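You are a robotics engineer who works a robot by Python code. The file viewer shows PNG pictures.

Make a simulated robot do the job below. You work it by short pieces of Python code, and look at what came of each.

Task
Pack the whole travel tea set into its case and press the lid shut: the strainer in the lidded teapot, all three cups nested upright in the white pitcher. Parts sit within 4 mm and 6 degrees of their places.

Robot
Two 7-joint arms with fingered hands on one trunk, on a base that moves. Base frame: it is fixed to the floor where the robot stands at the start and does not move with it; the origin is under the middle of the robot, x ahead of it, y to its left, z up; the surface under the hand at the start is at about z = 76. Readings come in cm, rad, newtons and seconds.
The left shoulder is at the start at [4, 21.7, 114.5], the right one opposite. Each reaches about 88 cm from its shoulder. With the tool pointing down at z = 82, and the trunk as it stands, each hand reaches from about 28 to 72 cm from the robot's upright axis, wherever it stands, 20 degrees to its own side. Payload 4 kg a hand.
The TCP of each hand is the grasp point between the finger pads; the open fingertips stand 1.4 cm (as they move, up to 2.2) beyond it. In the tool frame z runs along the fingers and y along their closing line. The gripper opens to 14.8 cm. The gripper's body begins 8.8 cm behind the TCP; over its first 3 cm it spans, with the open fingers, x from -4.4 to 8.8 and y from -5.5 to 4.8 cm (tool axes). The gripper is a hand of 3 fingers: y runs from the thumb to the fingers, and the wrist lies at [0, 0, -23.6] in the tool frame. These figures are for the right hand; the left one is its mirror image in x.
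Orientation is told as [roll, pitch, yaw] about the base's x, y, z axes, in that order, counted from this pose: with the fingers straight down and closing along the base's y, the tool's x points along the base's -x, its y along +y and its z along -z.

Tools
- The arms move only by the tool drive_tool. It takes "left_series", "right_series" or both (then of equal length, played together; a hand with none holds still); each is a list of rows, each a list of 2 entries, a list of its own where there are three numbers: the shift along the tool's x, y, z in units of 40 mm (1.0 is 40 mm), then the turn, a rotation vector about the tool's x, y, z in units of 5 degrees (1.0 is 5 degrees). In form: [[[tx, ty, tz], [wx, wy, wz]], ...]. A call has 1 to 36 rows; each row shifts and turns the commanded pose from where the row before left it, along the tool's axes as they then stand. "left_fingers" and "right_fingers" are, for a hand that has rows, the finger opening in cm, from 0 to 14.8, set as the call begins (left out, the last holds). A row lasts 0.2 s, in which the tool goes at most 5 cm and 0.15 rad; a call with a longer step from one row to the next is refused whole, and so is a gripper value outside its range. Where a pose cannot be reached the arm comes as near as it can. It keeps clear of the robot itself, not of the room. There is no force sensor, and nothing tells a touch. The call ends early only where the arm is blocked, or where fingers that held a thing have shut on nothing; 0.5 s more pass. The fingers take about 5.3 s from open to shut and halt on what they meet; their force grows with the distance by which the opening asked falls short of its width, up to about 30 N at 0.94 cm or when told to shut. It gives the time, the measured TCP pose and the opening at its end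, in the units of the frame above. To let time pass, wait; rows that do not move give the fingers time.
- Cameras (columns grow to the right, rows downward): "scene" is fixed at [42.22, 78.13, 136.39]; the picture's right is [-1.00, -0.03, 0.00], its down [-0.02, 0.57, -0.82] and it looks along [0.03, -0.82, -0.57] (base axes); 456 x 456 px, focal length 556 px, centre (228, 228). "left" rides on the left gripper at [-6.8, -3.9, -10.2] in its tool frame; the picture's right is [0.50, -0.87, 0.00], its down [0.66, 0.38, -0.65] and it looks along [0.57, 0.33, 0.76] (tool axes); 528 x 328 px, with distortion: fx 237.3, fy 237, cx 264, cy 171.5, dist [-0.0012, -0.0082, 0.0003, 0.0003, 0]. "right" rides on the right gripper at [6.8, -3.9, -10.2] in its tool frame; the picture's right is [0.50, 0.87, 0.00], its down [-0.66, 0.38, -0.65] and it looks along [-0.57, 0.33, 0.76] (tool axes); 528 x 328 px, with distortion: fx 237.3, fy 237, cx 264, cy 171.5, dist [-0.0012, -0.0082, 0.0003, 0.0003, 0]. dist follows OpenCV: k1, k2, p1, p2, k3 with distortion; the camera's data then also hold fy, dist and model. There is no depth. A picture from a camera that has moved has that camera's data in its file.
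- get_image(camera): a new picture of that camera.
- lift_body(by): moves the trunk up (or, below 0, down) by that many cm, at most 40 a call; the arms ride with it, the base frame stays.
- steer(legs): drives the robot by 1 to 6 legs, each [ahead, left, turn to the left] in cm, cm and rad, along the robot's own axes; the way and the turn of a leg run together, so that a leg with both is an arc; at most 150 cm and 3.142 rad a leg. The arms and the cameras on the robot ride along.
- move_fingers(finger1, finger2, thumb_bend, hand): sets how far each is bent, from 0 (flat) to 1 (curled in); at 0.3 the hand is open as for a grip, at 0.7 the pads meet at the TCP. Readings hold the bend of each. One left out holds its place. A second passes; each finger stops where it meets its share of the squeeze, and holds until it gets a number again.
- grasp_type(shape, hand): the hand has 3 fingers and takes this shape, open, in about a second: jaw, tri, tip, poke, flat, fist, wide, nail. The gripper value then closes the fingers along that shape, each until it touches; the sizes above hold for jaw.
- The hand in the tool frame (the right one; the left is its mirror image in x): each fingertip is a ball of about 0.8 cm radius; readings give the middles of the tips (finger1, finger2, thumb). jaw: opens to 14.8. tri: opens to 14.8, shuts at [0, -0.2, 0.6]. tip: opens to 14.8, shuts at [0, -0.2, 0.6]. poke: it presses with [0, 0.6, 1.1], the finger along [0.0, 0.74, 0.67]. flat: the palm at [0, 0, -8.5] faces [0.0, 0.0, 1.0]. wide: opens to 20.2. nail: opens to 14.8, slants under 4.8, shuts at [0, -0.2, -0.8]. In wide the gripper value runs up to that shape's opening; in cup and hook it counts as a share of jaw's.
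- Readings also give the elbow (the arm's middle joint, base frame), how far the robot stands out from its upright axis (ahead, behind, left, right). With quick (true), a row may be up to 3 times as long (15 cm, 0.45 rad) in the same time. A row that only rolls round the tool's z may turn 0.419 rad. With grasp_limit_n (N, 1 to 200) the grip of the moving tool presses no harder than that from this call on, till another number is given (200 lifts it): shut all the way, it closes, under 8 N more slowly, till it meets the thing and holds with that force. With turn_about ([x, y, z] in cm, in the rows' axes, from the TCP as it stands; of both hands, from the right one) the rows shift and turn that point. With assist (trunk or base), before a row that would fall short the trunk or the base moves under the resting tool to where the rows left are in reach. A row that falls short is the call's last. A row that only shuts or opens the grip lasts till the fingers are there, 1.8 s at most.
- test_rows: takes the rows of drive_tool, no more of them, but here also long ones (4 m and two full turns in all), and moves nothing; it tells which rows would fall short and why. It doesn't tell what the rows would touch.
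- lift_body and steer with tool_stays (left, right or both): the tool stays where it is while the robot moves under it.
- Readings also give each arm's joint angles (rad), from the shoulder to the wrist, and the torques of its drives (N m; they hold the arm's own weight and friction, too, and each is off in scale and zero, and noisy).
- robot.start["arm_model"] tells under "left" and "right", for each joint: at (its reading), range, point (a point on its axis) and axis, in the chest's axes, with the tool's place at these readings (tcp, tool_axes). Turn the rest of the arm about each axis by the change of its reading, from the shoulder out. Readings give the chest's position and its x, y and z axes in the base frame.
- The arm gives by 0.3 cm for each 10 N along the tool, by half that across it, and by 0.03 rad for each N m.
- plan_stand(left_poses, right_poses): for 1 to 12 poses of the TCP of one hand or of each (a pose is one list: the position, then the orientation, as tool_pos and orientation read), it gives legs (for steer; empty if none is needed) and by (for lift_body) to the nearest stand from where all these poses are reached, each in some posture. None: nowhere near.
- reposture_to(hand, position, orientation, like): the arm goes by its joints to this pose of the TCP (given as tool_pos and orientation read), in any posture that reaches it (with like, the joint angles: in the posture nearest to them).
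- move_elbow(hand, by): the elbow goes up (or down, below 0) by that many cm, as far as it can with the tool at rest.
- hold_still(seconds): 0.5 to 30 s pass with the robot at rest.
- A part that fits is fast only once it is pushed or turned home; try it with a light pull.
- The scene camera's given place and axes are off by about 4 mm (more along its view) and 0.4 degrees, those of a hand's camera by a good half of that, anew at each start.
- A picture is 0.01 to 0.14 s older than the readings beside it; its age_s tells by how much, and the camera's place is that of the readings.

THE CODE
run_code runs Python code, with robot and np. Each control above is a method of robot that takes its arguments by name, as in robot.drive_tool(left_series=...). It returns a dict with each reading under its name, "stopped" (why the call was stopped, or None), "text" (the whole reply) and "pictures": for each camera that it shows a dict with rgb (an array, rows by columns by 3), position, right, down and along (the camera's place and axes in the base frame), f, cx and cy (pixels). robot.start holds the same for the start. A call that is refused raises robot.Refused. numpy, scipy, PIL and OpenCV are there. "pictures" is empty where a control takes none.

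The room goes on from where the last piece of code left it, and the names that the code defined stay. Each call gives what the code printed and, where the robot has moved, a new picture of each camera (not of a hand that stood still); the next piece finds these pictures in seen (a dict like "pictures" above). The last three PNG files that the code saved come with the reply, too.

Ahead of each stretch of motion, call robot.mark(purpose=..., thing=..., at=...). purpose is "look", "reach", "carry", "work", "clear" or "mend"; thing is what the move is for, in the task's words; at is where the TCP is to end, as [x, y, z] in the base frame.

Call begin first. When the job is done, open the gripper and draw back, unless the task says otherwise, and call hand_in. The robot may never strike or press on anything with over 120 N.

Request:
begin()

```text
The code runs in /workdir/runs/start0.
clock: 0.0
left_tool_pos: [34.69, 29.16, 104.22]
left_orientation: [-0.002, 0.0, 0.001]
left_grip_width: 14.8
left_shape: jaw
left_bend: [0.3, 0.3, 0.3]
left_fingertips: [[-7.1, 4.09, 0.53], [7.12, 3.96, 0.57], [0.06, -8.3, 0.6]]
left_joint angles: [1.696, 1.089, -1.199, 2.258, -2.143, 2.435, -1.265]
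left_joint torques: [7.73, -1.62, 4.83, -2.39, -0.06, -0.04, -0.06]
left_elbow: [22.9, 52.92, 118.01]
right_tool_pos: [43.67, -11.79, 107.59]
right_orientation: [0.002, 0.001, 0.0]
right_grip_width: 14.79
right_shape: jaw
right_bend: [0.3, 0.3, 0.3]
right_fingertips: [[7.15, 4.17, 0.58], [-7.06, 4.12, 0.66], [0.0, -8.24, 0.57]]
right_joint angles: [1.862, 0.538, -1.41, 1.862, -2.035, 2.236, 2.157]
right_joint torques: [13.27, -0.23, 9.48, -0.78, -0.17, 0.0, -0.09]
right_elbow: [35.21, -37.96, 124.39]
trunk travel left (down, up): [-31.6, 19.0]
robot x, y, heading: [0.02, 0.29, -0.001]
stands out: [51.9, 27.6, 59.9, 44.2]
chest position: [0.47, 0.15, 114.51]
chest axes: [[1.0, 0.0, -0.0041], [0.0, 1.0, -0.0008], [0.0041, 0.0008, 1.0]]
at 0 s; pictures: scene, right, left
```

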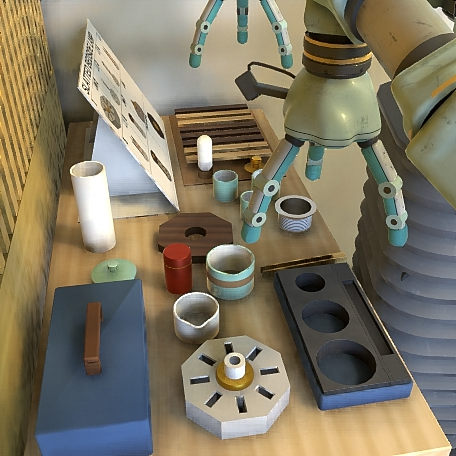

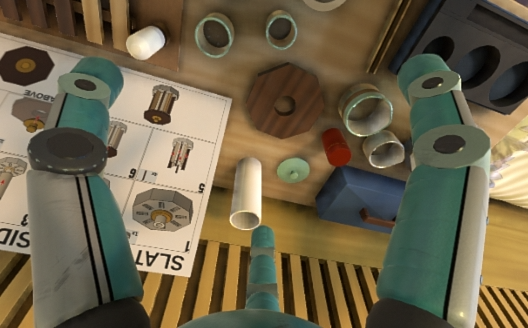

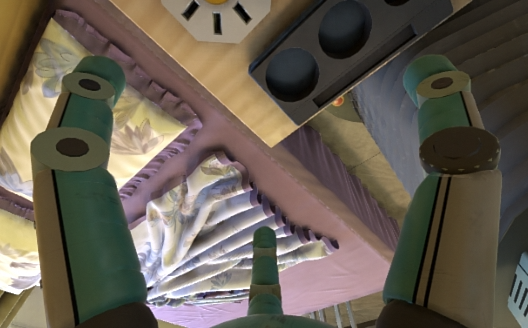

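```python
from PIL import Image
import cv2, json
S=robot.start
print(S.keys())
for k,p in S['pictures'].items():
    print(k,{a:(b if a!='rgb' else b.shape) for a,b in p.items()})
def save(p,name,s=3,box=None):
    im=p['rgb'] if isinstance(p,dict) else p
    if box: im=im[box[1]:box[3],box[0]:box[2]]
    Image.fromarray(cv2.resize(np.ascontiguousarray(im),None,fx=s,fy=s,interpolation=cv2.INTER_CUBIC)).save(name)
P0=S['pictures']
save(P0['scene'],'a.png',3)
save(P0['right'],'b.png',3)
save(P0['left'],'c.png',3)
print(S['arm_model'])
```

```text
dict_keys(['stopped', 'text', 'clock', 'left_tool_pos', 'left_orientation', 'left_grip_width', 'left_shape', 'left_bend', 'left_fingertips', 'left_joint angles', 'left_joint torques', 'left_elbow', 'right_tool_pos', 'right_orientation', 'right_grip_width', 'right_shape', 'right_bend', 'right_fingertips', 'right_joint angles', 'right_joint torques', 'right_elbow', 'trunk travel left (down, up)', 'robot x, y, heading', 'stands out', 'chest position', 'chest axes', 'pictures', 'arm_model'])
scene {'position': array([ 42.22,  78.13, 136.39]), 'right': array([-0.9994, -0.0335,  0.    ]), 'down': array([-0.0192,  0.5723, -0.8198]), 'along': array([ 0.0274, -0.8194, -0.5726]), 'f': 556.1, 'cx': 228.0, 'cy': 228.0, 'age_s': 0.068, 'rgb': (456, 456, 3)}
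right {'position': array([ 36.85, -15.62, 117.92]), 'right': array([-0.4974,  0.8676,  0.0026]), 'down': array([0.6589, 0.3758, 0.6517]), 'along': array([ 0.5644,  0.3259, -0.7584]), 'f': 237.3, 'cx': 264.0, 'cy': 171.5, 'fy': 237.0, 'dist': array([-0.0012, -0.0082,  0.0003,  0.0003,  0.    ]), 'model': 'radial', 'age_s': 0.025, 'rgb': (328, 528, 3)}
left {'position': array([ 41.53,  25.32, 114.44]), 'right': array([-0.5005, -0.8657,  0.0014]), 'down': array([-0.6536,  0.379 ,  0.6551]), 'along': array([-0.5677,  0.327 , -0.7555]), 'f': 237.3, 'cx': 264.0, 'cy': 171.5, 'fy': 237.0, 'dist': array([-0.0012, -0.0082,  0.0003,  0.0003,  0.    ]), 'model': 'radial', 'age_s': 0.026, 'rgb': (328, 528, 3)}
{'left': {'at': [1.69629, 1.08943, -1.19956, 2.25898, -2.14326, 2.43404, -1.26536], 'range': [[-1.15192, 2.96706], [-0.40143, 2.56563], [-2.56563, 2.56563], [0.03491, 2.51327], [-2.86234, 2.86234], [-2.86234, 2.86234], [-3.00197, 3.00197]], 'point': [[3.53, 14.54, 0.11], [3.53, 21.56, 0.12], [8.57, 31.27, 0.78], [22.62, 52.63, 3.73], [27.87, 45.9, 7.62], [33.63, 28.96, 13.69], [33.68, 28.97, 8.19]], 'axis': [[0.0, -1.0, -0.0008], [-0.1292, -0.0008, 0.9916], [-0.4591, -0.8863, -0.0606], [0.4392, -0.1672, -0.8827], [-0.3048, 0.8965, -0.3215], [0.2566, 0.8255, 0.5027], [-0.0079, -0.0006, 1.0]], 'slides': [False, False, False, False, False, False, False], 'tcp': [33.82, 28.98, -9.88], 'tool_axes': [[-1.0, 0.0002, -0.0079], [0.0002, 1.0, 0.0006], [0.0079, 0.0006, -1.0]]}, 'right': {'at': [1.86174, 0.53686, -1.41058, 1.86314, -2.03558, 2.23542, 2.15705], 'range': [[-1.15192, 2.96706], [-0.40143, 2.56563], [-2.56563, 2.56563], [0.03491, 2.51327], [-2.86234, 2.86234], [-2.86234, 2.86234], [-3.00197, 3.00197]], 'point': [[3.54, -14.74, 0.08], [3.54, -21.75, 0.08], [12.54, -27.36, 2.81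], [34.88, -37.89, 10.09], [39.23, -30.1, 12.99], [42.66, -11.98, 17.06], [42.69, -11.96, 11.56]], 'axis': [[0.0, -1.0, -0.0008], [0.2908, 0.0008, -0.9568], [0.8222, -0.5117, 0.2495], [-0.3651, -0.1379, 0.9207], [0.1813, 0.9595, 0.2156], [-0.4744, 0.7235, -0.5014], [0.0061, 0.0023, -1.0]], 'slides': [False, False, False, False, False, False, False], 'tcp': [42.8, -11.92, -6.51], 'tool_axes': [[-1.0, 0.0023, -0.0061], [0.0022, 1.0, 0.0023], [0.0061, 0.0023, -1.0]]}}
at 0 s; pictures: a.png, b.png, c.png
```

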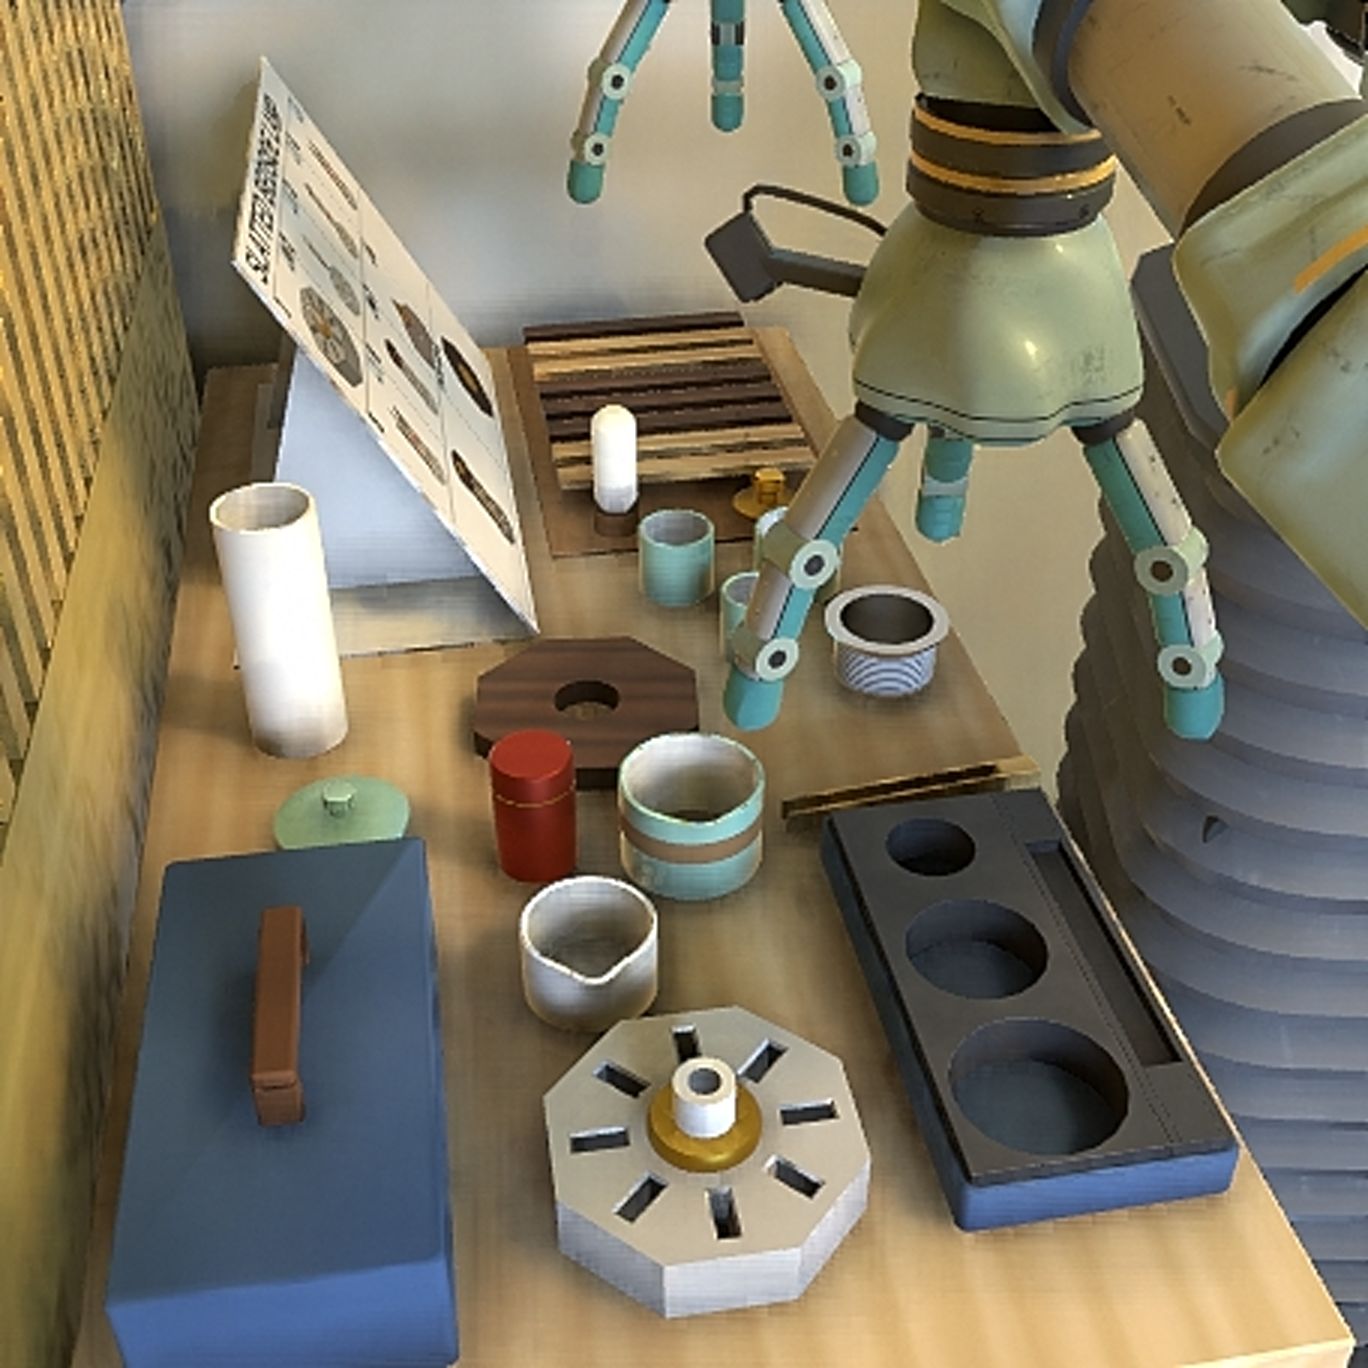

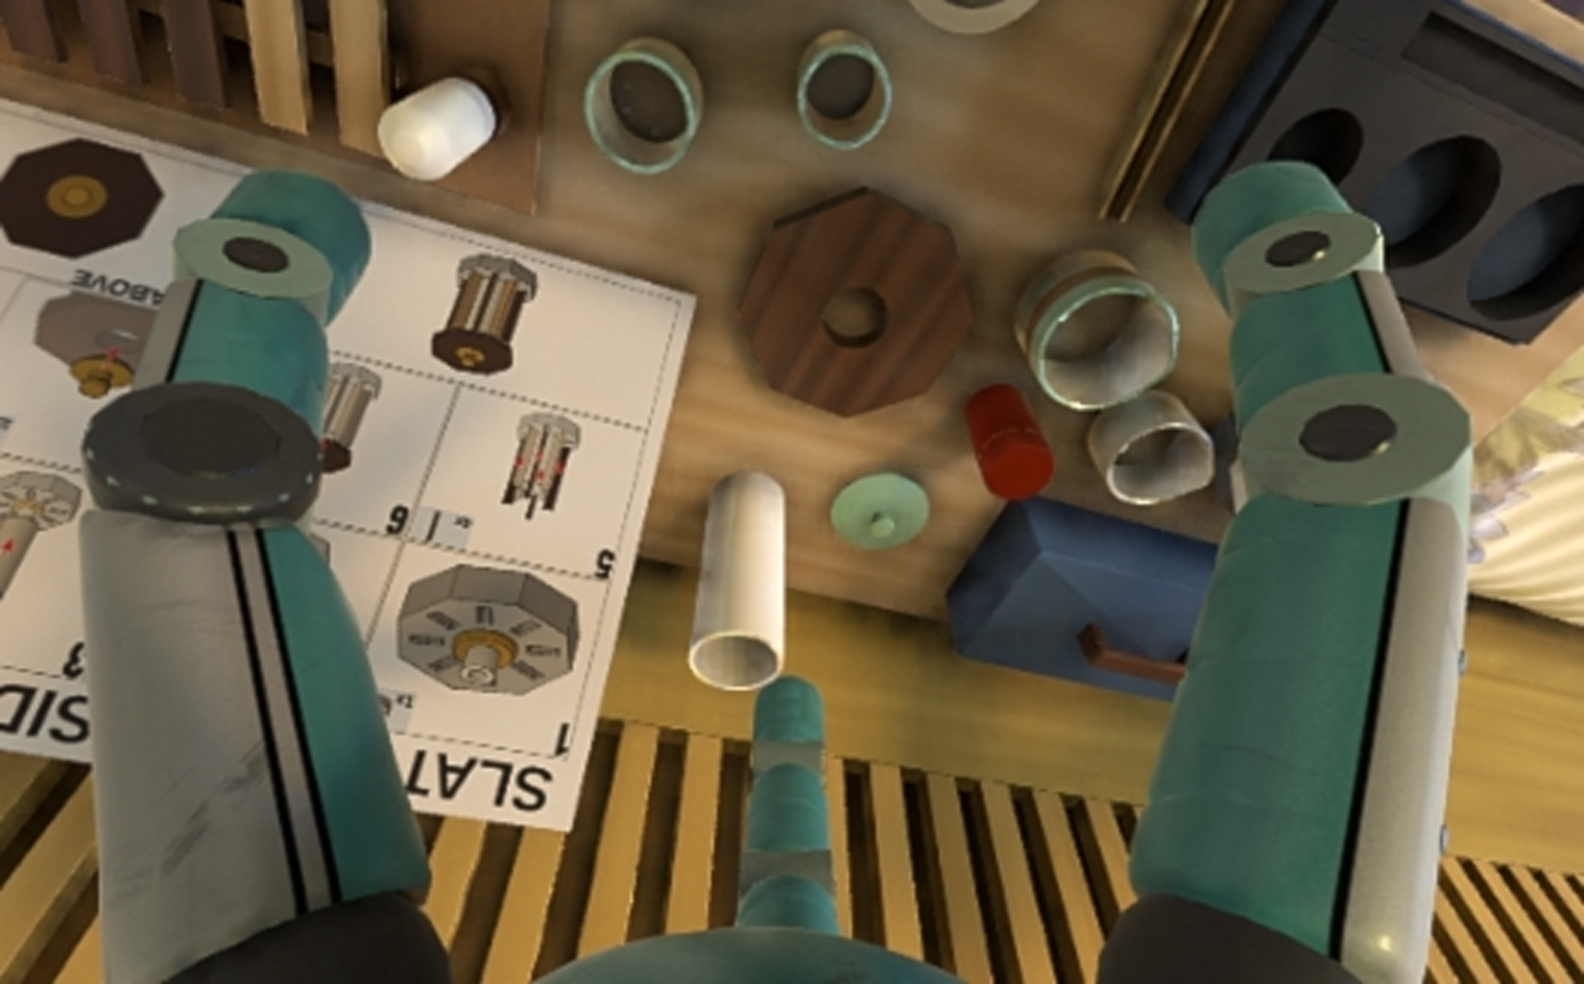

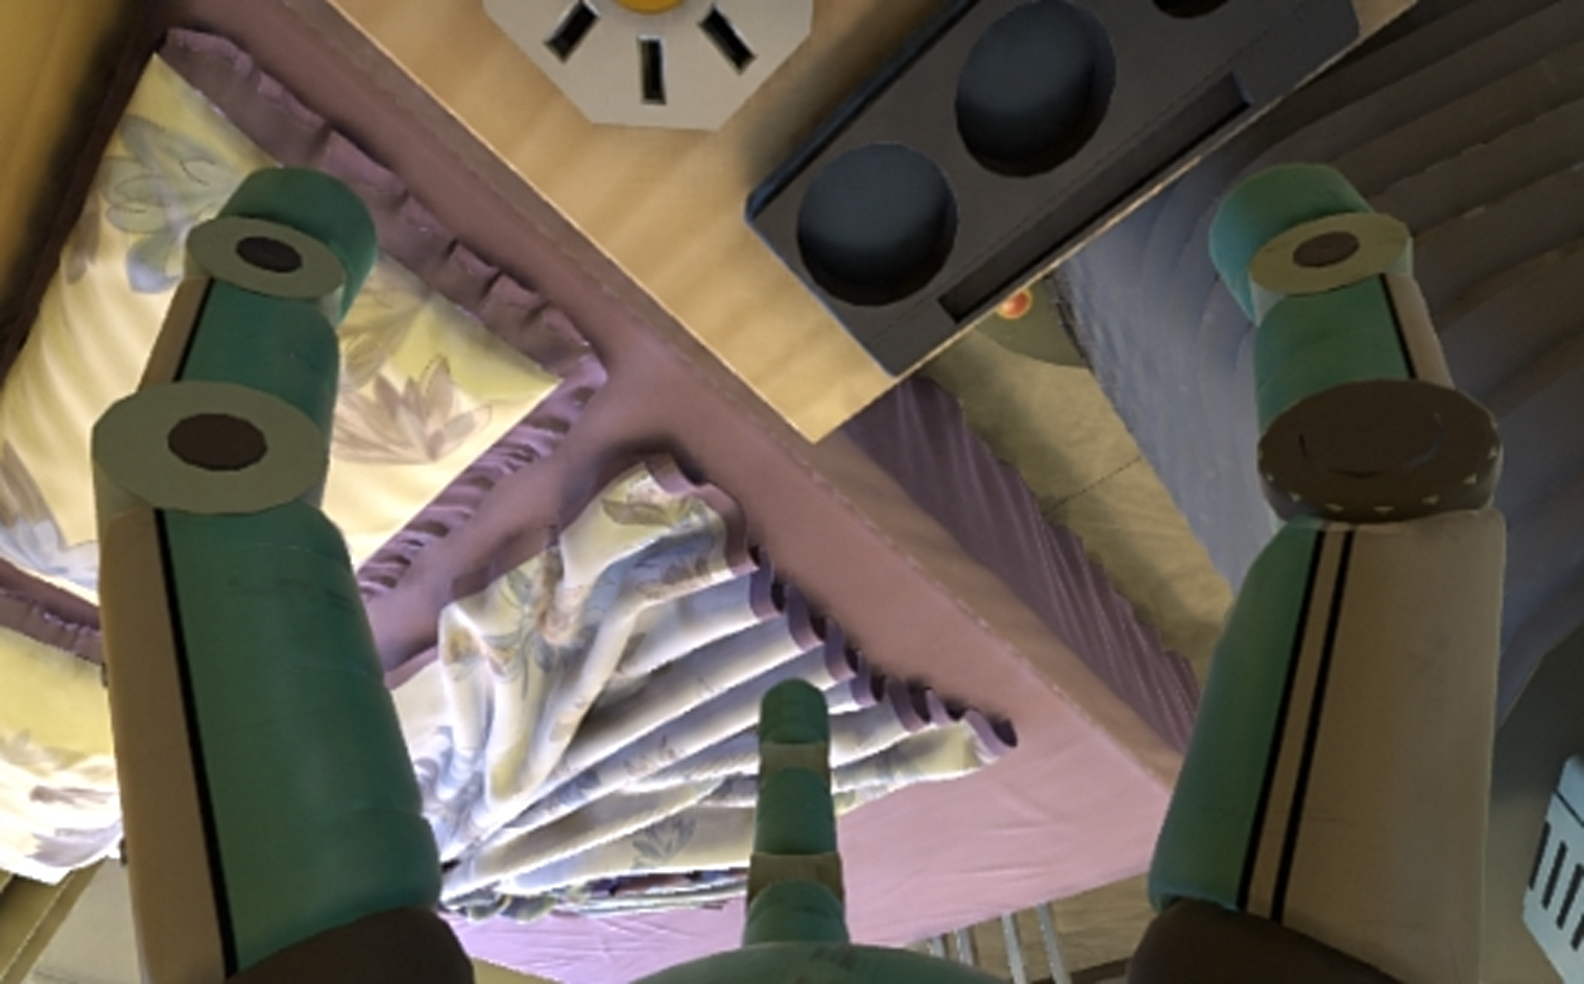

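```python
from scipy.spatial.transform import Rotation as Rot
from scipy.optimize import least_squares
np.set_printoptions(precision=2,suppress=True,linewidth=160)
def K_(p): return np.array([[p['f'],0,p['cx']],[0,p.get('fy',p['f']),p['cy']],[0,0,1.]])
def Rc(p): return np.array([p['right'],p['down'],p['along']],float)
def ray(p,u,v):
    if 'dist' in p:
        xy=cv2.undistortPoints(np.array([[[u,v]]],float),K_(p),np.array(p['dist'],float))[0,0]
    else: xy=[(u-p['cx'])/p['f'],(v-p['cy'])/p['f']]
    d=Rc(p).T@np.array([xy[0],xy[1],1.]); return d/np.linalg.norm(d)
def atz(p,u,v,z):
    d=ray(p,u,v); o=np.array(p['position']); return o+d*(z-o[2])/d[2]
def proj(p,X):
    X=np.atleast_2d(X).astype(float); c=(X-np.array(p['position']))@Rc(p).T
    x=c[:,0]/c[:,2]; y=c[:,1]/c[:,2]
    if 'dist' in p:
        k1,k2,p1,p2,k3=p['dist']; r2=x*x+y*y; s=1+k1*r2+k2*r2*r2+k3*r2**3
        x,y=x*s+2*p1*x*y+p2*(r2+2*x*x), y*s+p1*(r2+2*y*y)+2*p2*x*y
    return np.stack([p['f']*x+p['cx'],p.get('fy',p['f'])*y+p['cy']],1)
def tri(obs):
    A=np.zeros((3,3));b=np.zeros(3)
    for p,u,v in obs:
        d=ray(p,u,v);M=np.eye(3)-np.outer(d,d);A+=M;b+=M@np.array(p['position'])
    X=np.linalg.solve(A,b)
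    return X,[np.round(proj(p,X)[0]-[u,v],1) for p,u,v in obs]
def zoom(p,name,box,s=8,over=None,step=10):
    # continuous coords: pixel i covers [i,i+1)
    im=p['rgb'][box[1]:box[3],box[0]:box[2]]
    im=cv2.resize(np.ascontiguousarray(im),None,fx=s,fy=s,interpolation=cv2.INTER_CUBIC)
    for u in range((box[0]//step+1)*step,box[2],step):
        x=int((u-box[0])*s); cv2.line(im,(x,0),(x,8),(255,255,0),1); cv2.putText(im,str(u),(x-12,20),0,0.4,(255,255,0),1)
    for v in range((box[1]//step+1)*step,box[3],step):
        y=int((v-box[1])*s); cv2.line(im,(0,y),(8,y),(255,255,0),1); cv2.putText(im,str(v),(10,y+4),0,0.4,(255,255,0),1)
    if over is not None:
        for X in over:
            uv=proj(p,X)
            for u,v in uv:
                cv2.circle(im,(int(round((u-box[0])*s)),int(round((v-box[1])*s))),1,(255,0,255),-1)
    Image.fromarray(im).save(name)
zoom(P0['scene'],'a.png',(195,150,355,290),8)
zoom(P0['scene'],'b.png',(80,225,270,355),7)
zoom(P0['scene'],'c.png',(250,240,430,420),7)
```

```text
at 0 s; pictures: a.png, b.png, c.png
```

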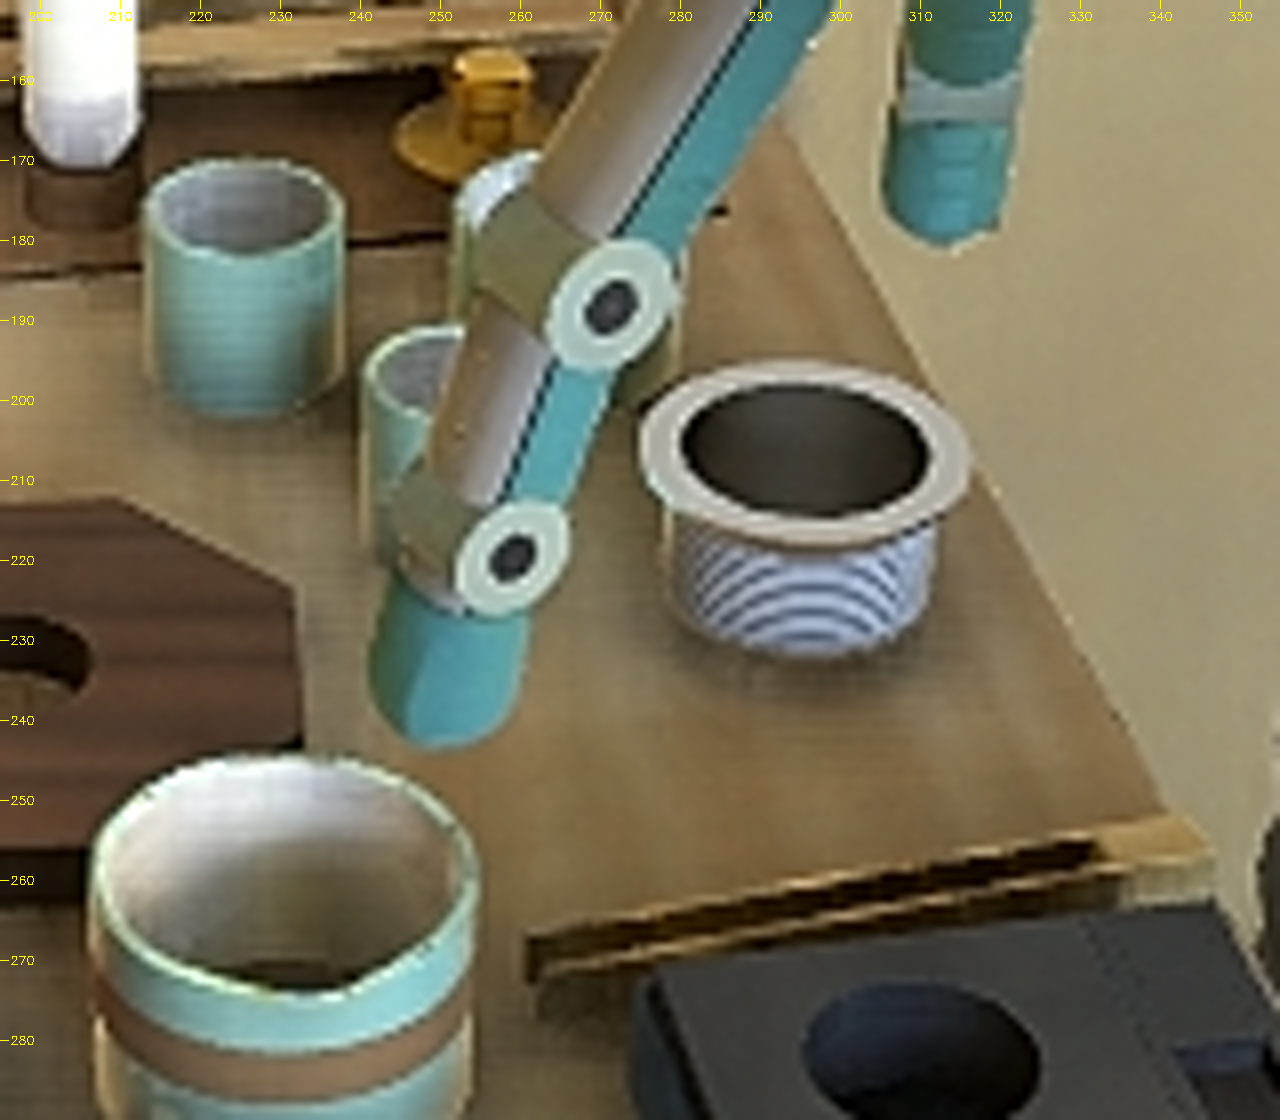

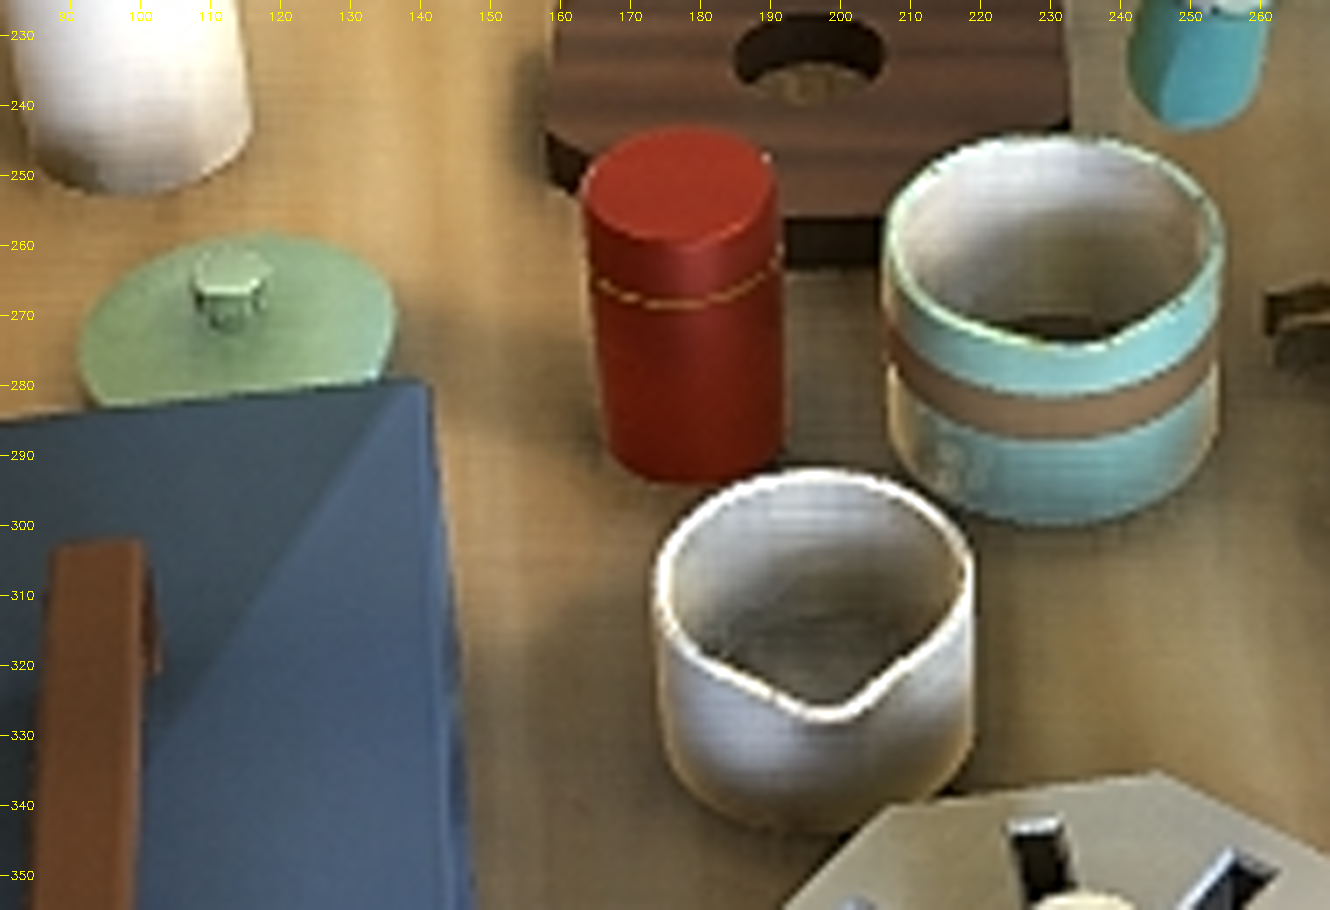

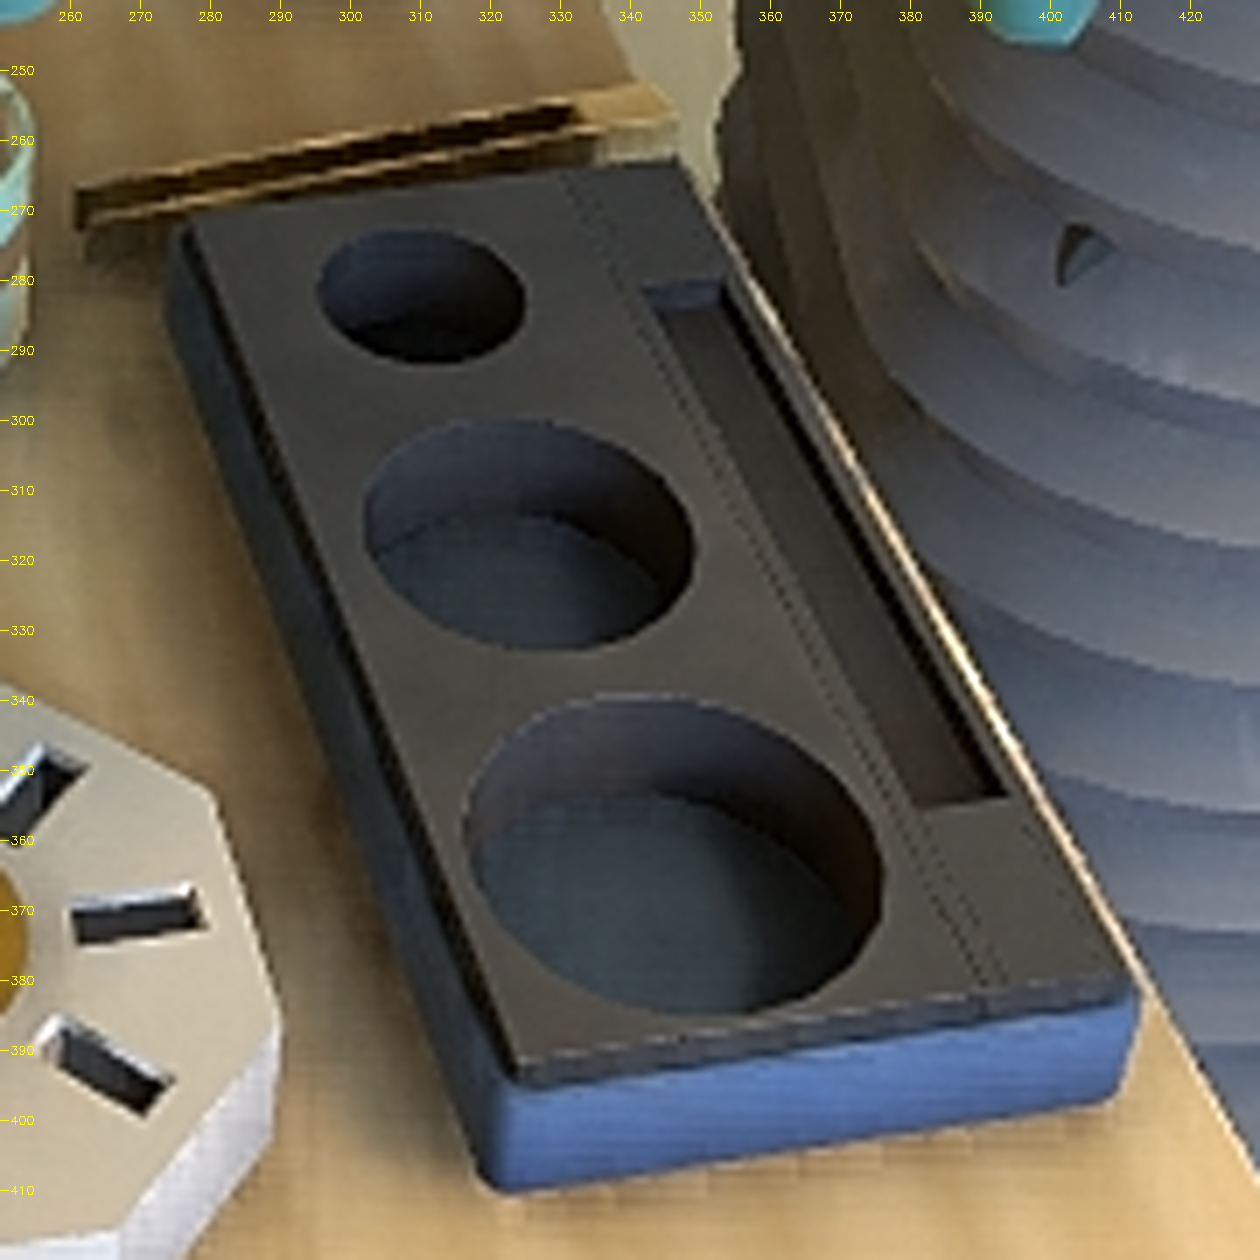

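```python
zoom(P0['right'],'a.png',(180,0,360,100),8)
zoom(P0['right'],'b.png',(265,70,425,240),8)
zoom(P0['right'],'c.png',(350,0,528,130),8)
```

```text
at 0 s; pictures: a.png, b.png, c.png
```

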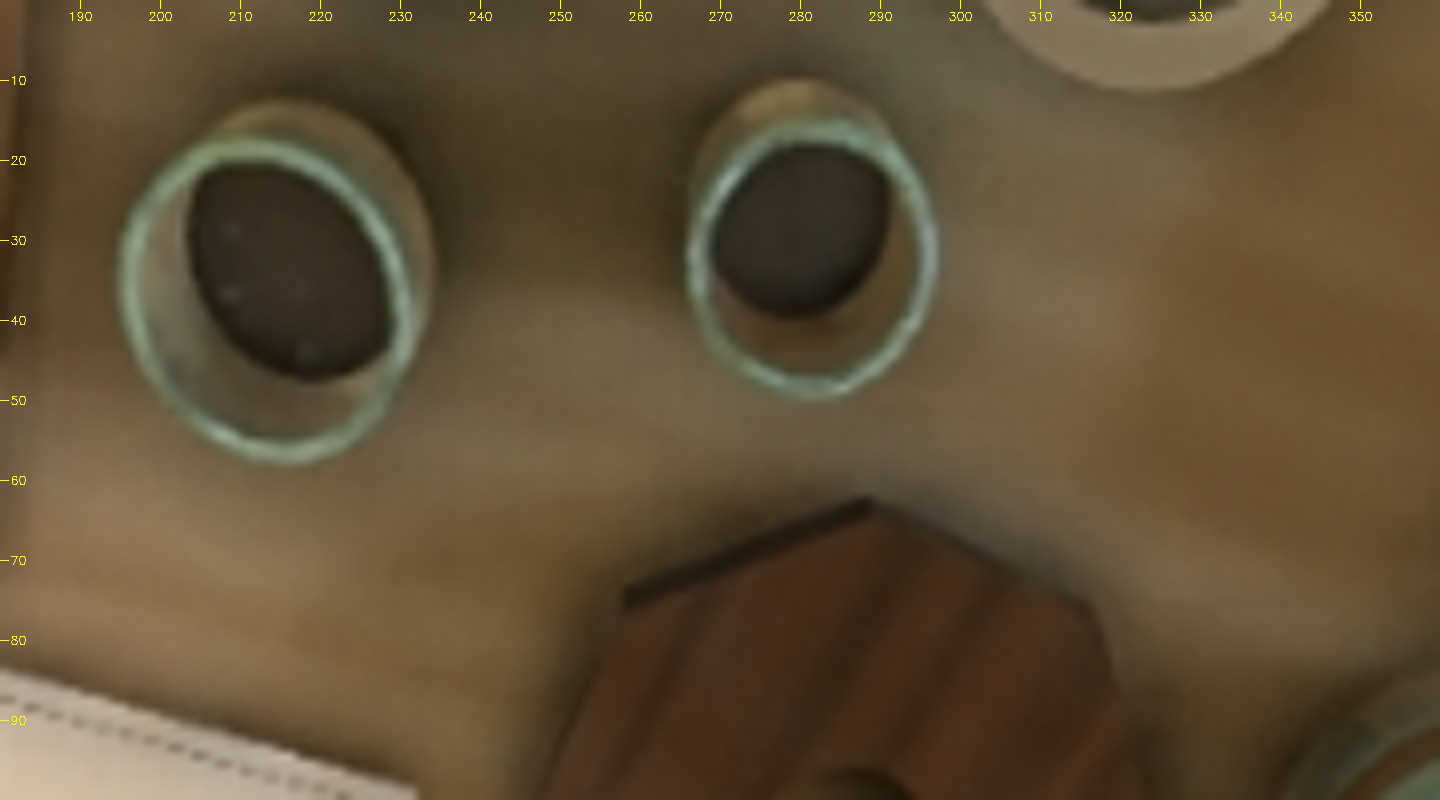

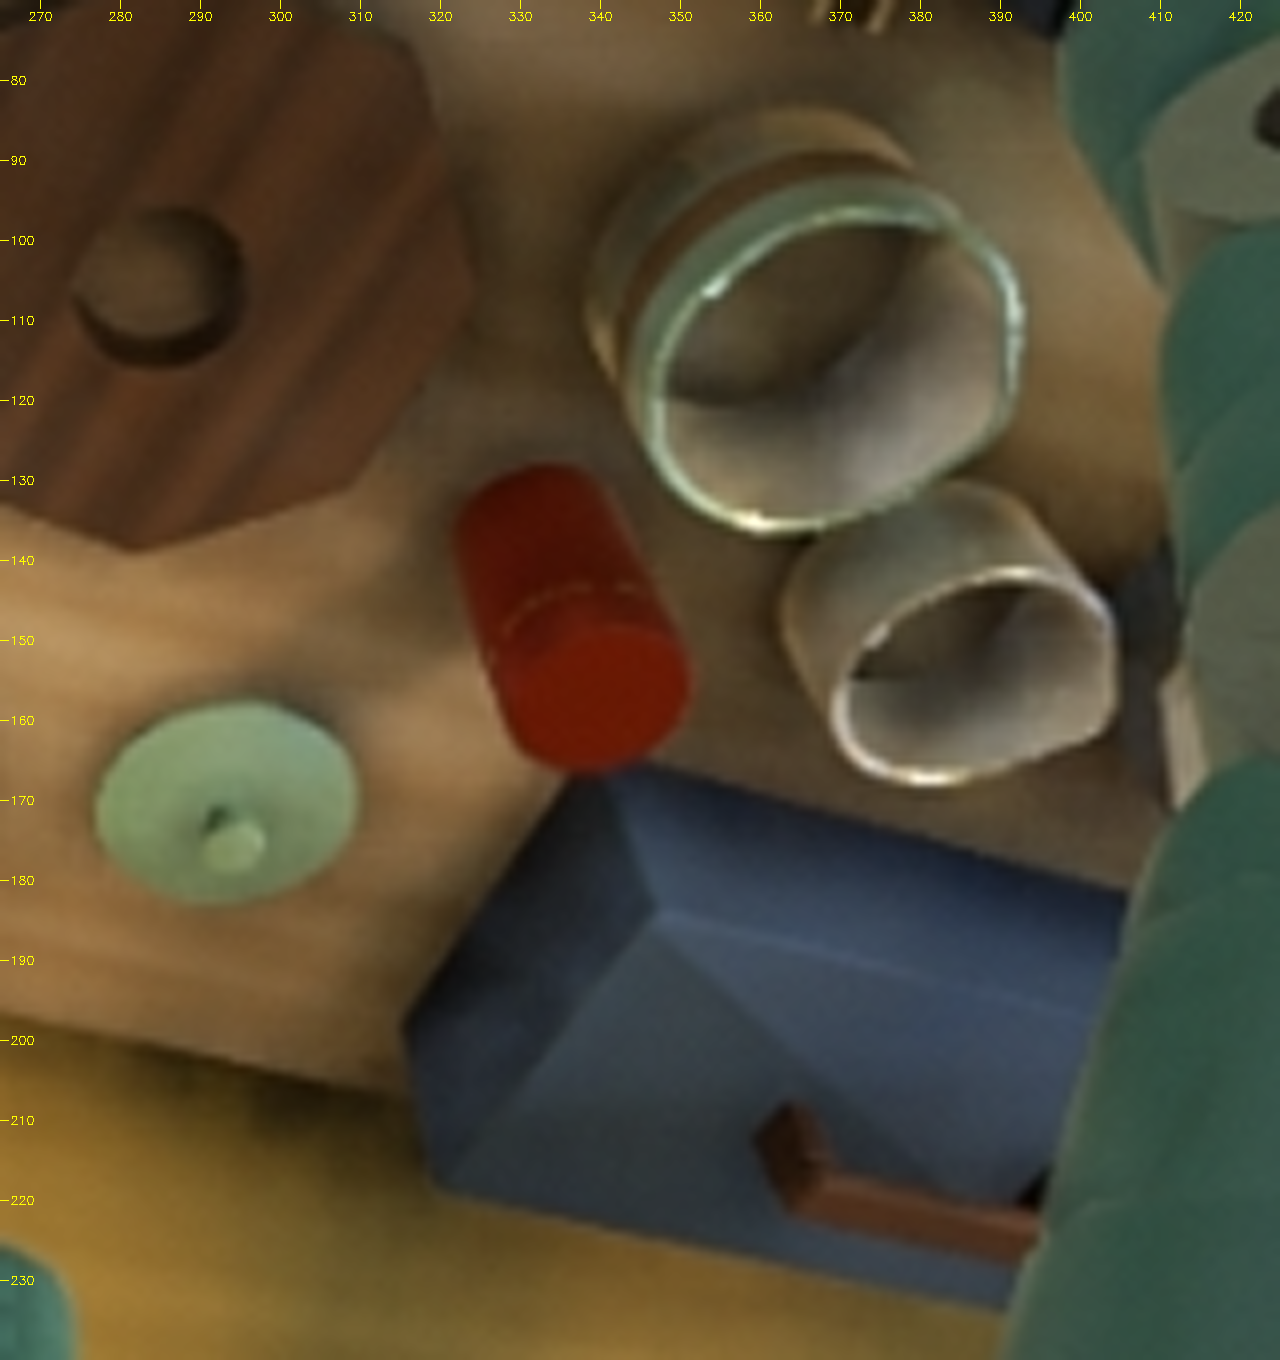

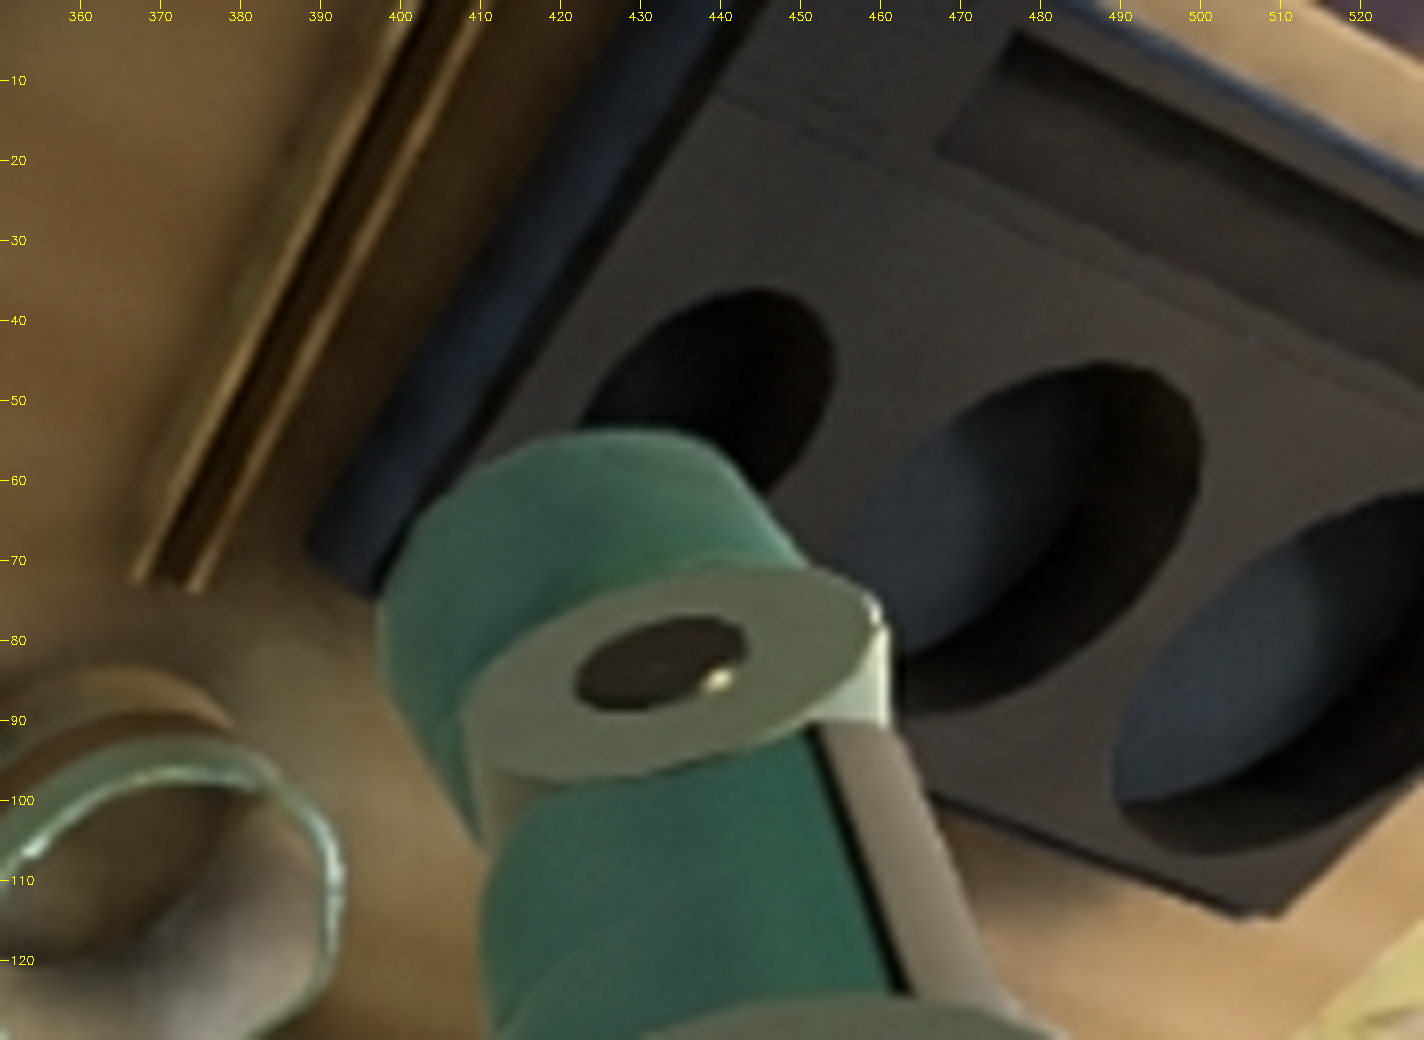

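```python
zoom(P0['left'],'a.png',(240,0,480,160),6)
zoom(P0['scene'],'b.png',(20,265,170,456),7)
```

```text
at 0 s; pictures: a.png, b.png
```

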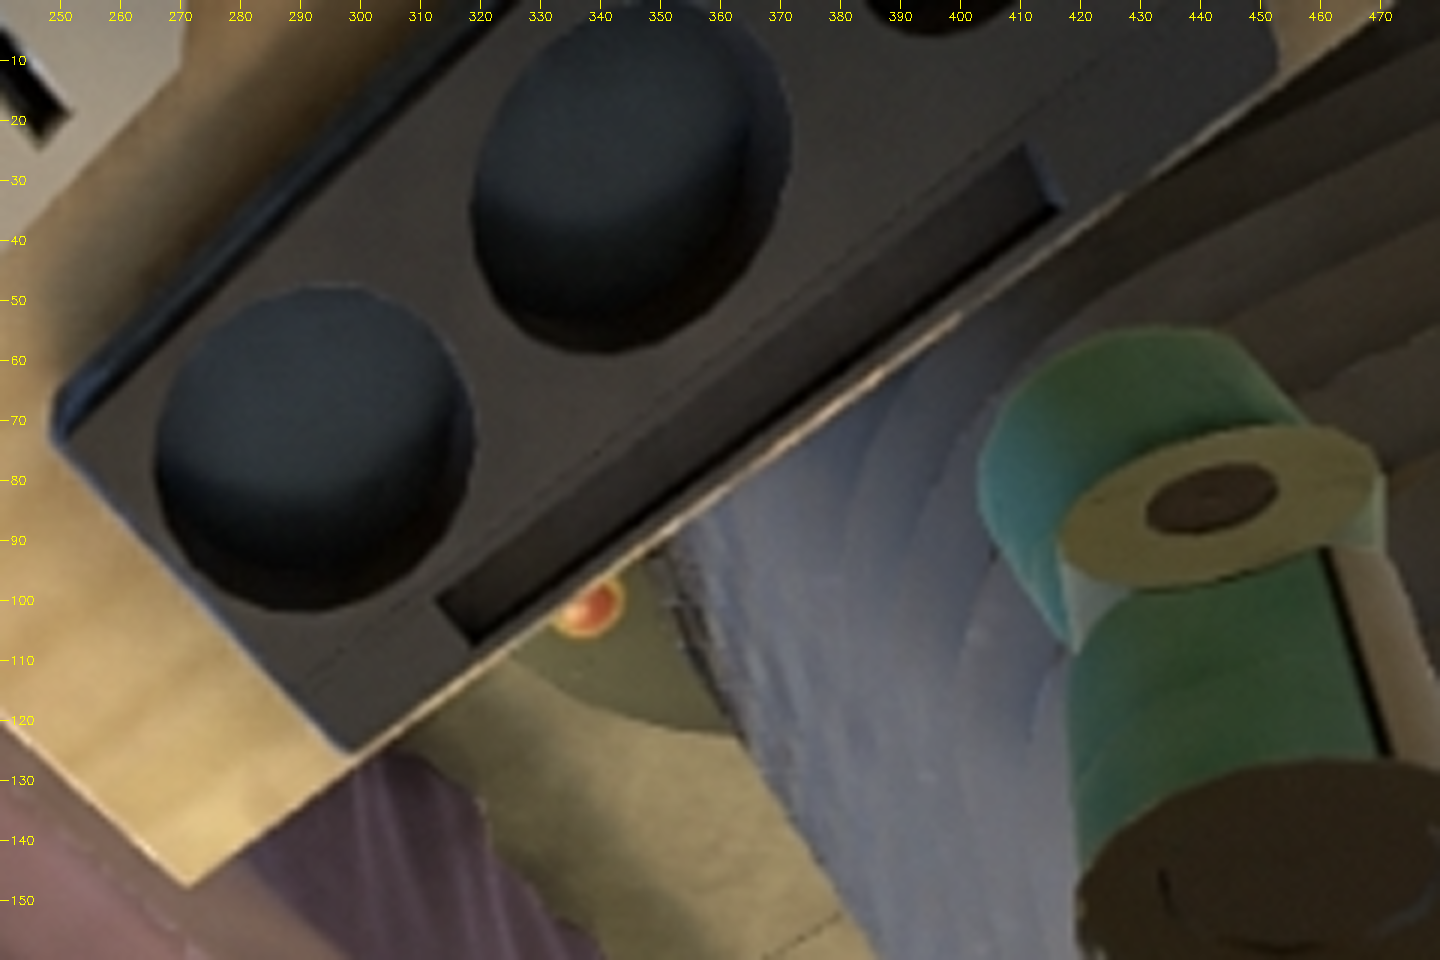

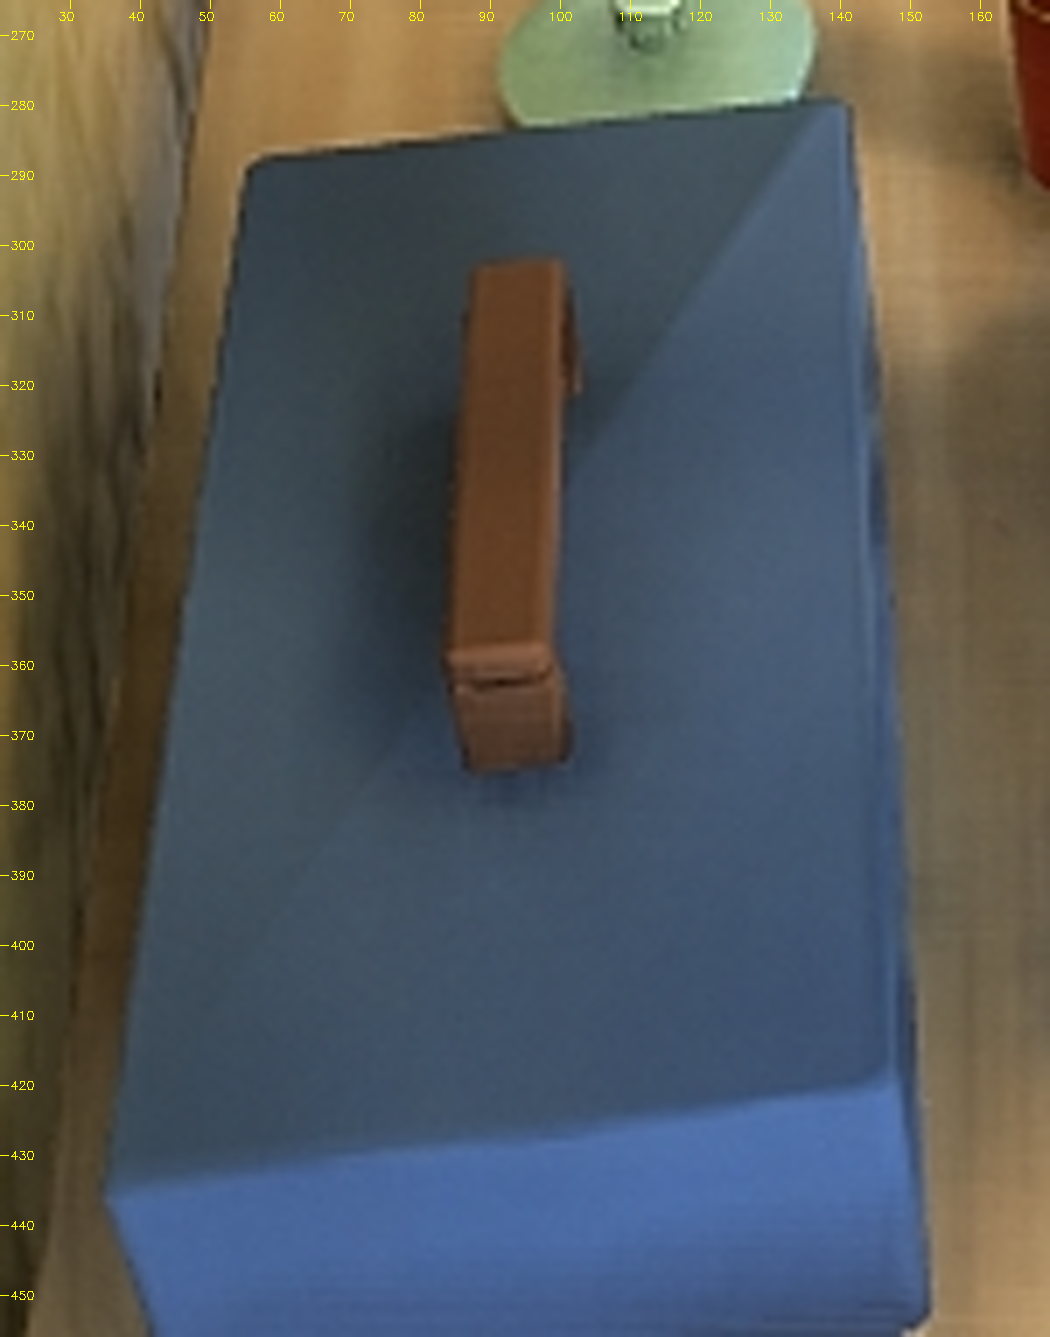

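```python
sc,rt,lf=P0['scene'],P0['right'],P0['left']
pts={
'cupM rim':[(sc,225.5,176.2),(rt,213.5,37.5)],
'cupS rim':[(sc,251,196.7),(rt,281.5,32.3)],
'pot rim':[(sc,230.5,258.5),(rt,369.5,116)],
'caddy top':[(sc,177,251.3),(rt,340,157)],
'pitcher rim':[(sc,196.3,308),(rt,386.5,154.5)],
'knob':[(sc,112.8,263.7),(rt,294,175.8)],
'potlid':[(sc,114,272.5),(rt,293.3,170.5)],
'oct hole':[(sc,195.8,233.5),(rt,284.8,106)],
'slot a':[(sc,341.7,281.2),(rt,467,18.7),(lf,411,23.5)],
'slot b':[(sc,353.3,280),(rt,477.2,3.7),(lf,418,34.5)],
'slot c':[(sc,380.7,355.5),(lf,312.5,99.7)],
'slot d':[(sc,394.3,353.5),(lf,318.8,108)],
'foam corner':[(sc,323.7,392.3),(rt,509,114.5),(lf,251,73.5)],
'foam corner2':[(sc,411,379),(lf,298.5,126)],
'foam corner3':[(sc,346.7,262.5),(lf,453.3,13)],
'lid corner':[(sc,141,279.7),(rt,347,184.5)],
'lid corner2':[(sc,55.5,288),(rt,319,218.5)],
'handle end':[(sc,100.5,302),(rt,367.5,217.5)],
'tong tip1':[(sc,260.7,266.7),(rt,367.3,72.5)],
'tong tip2':[(sc,262,272.7),(rt,374.3,74)],
}
for k,o in pts.items(): print(k,*tri(o))
print('table corner',atz(lf,271.3,147.5,76),atz(sc,450.7,447,76),tri([(lf,271.3,147.5),(sc,450.7,447)]))
print('strainer',atz(sc,295.7,206.5,79.5),'cupL',atz(sc,266,175,81))
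print('tong end',atz(sc,341.5,251.5,77),atz(sc,346.5,257,77))
```

```text
cupM rim [ 46.13 -17.9   81.85] [array([-1. , -0.3]), array([ 0.8, -1.5])]
cupS rim [ 41.08 -10.28  81.86] [array([-1. , -0.2]), array([ 0.9, -1.4])]
pot rim [44.2   8.89 82.15] [array([-0.4, -0.1]), array([ 0.3, -0.3])]
caddy top [52.5   9.31 83.68] [array([-0. , -0.1]), array([ 0.1, -0. ])]
pitcher rim [48.83 18.9  80.77] [array([-0.2, -0.1]), array([ 0.2, -0.1])]
knob [63.48  7.3  79.27] [array([0.2, 0.1]), array([-0.1,  0.2])]
potlid [63.5   7.34 77.44] [array([0.2, 0.1]), array([-0.1,  0.1])]
oct hole [50.91 -3.06 78.39] [array([-1. , -0.4]), array([ 0.7, -0.9])]
slot a [27.13 11.49 79.65] [array([-2.6,  2.4]), array([ 1.5, -0. ]), array([3.8, 1.5])]
slot b [25.32 10.98 79.6 ] [array([-3.,  2.]), array([ 1.5, -0.6]), array([2.8, 2.1])]
slot c [23.97 26.54 79.87] [array([-2.9,  1.2]), array([1.5, 2.3])]
slot d [22.14 26.19 79.89] [array([-3.2,  1.5]), array([1.7, 2.5])]
foam corner [32.02 32.54 79.48] [array([-2.1,  1.4]), array([0.5, 0.7]), array([2.4, 1.3])]
foam corner2 [20.82 30.33 79.8 ] [array([-2.9,  1.3]), array([1.4, 2. ])]
foam corner3 [25.84  7.14 80.14] [array([-2.8,  1.4]), array([2.1, 3.5])]
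lid corner [57.26 15.64 83.17] [array([-0.6, -0.4]), array([ 0.4, -0.4])]
lid corner2 [69.2  17.84 82.99] [array([0.6, 0.4]), array([-0.2,  0.4])]
handle end [60.96 23.76 85.98] [array([0.3, 0.1]), array([-0.1,  0.2])]
tong tip1 [39.41  5.6  77.97] [array([-1.3, -0.2]), array([ 1.1, -1.2])]
tong tip2 [39.12  6.9  77.75] [array([-0.8, -0.1]), array([ 0.7, -0.7])]
table corner [17.35 37.57 76.  ] [16.57 37.16 76.  ] (array([17.05, 37.5 , 76.22]), [array([1.1, 1.6]), array([-2.8,  1.3])])
strainer [ 32.38 -10.81  79.5 ] cupL [ 37.84 -20.03  81.  ]
tong end [24.87 -0.31 77.  ] [24.21  1.24 77.  ]
at 0 s; pictures: none, as the robot has not moved
```

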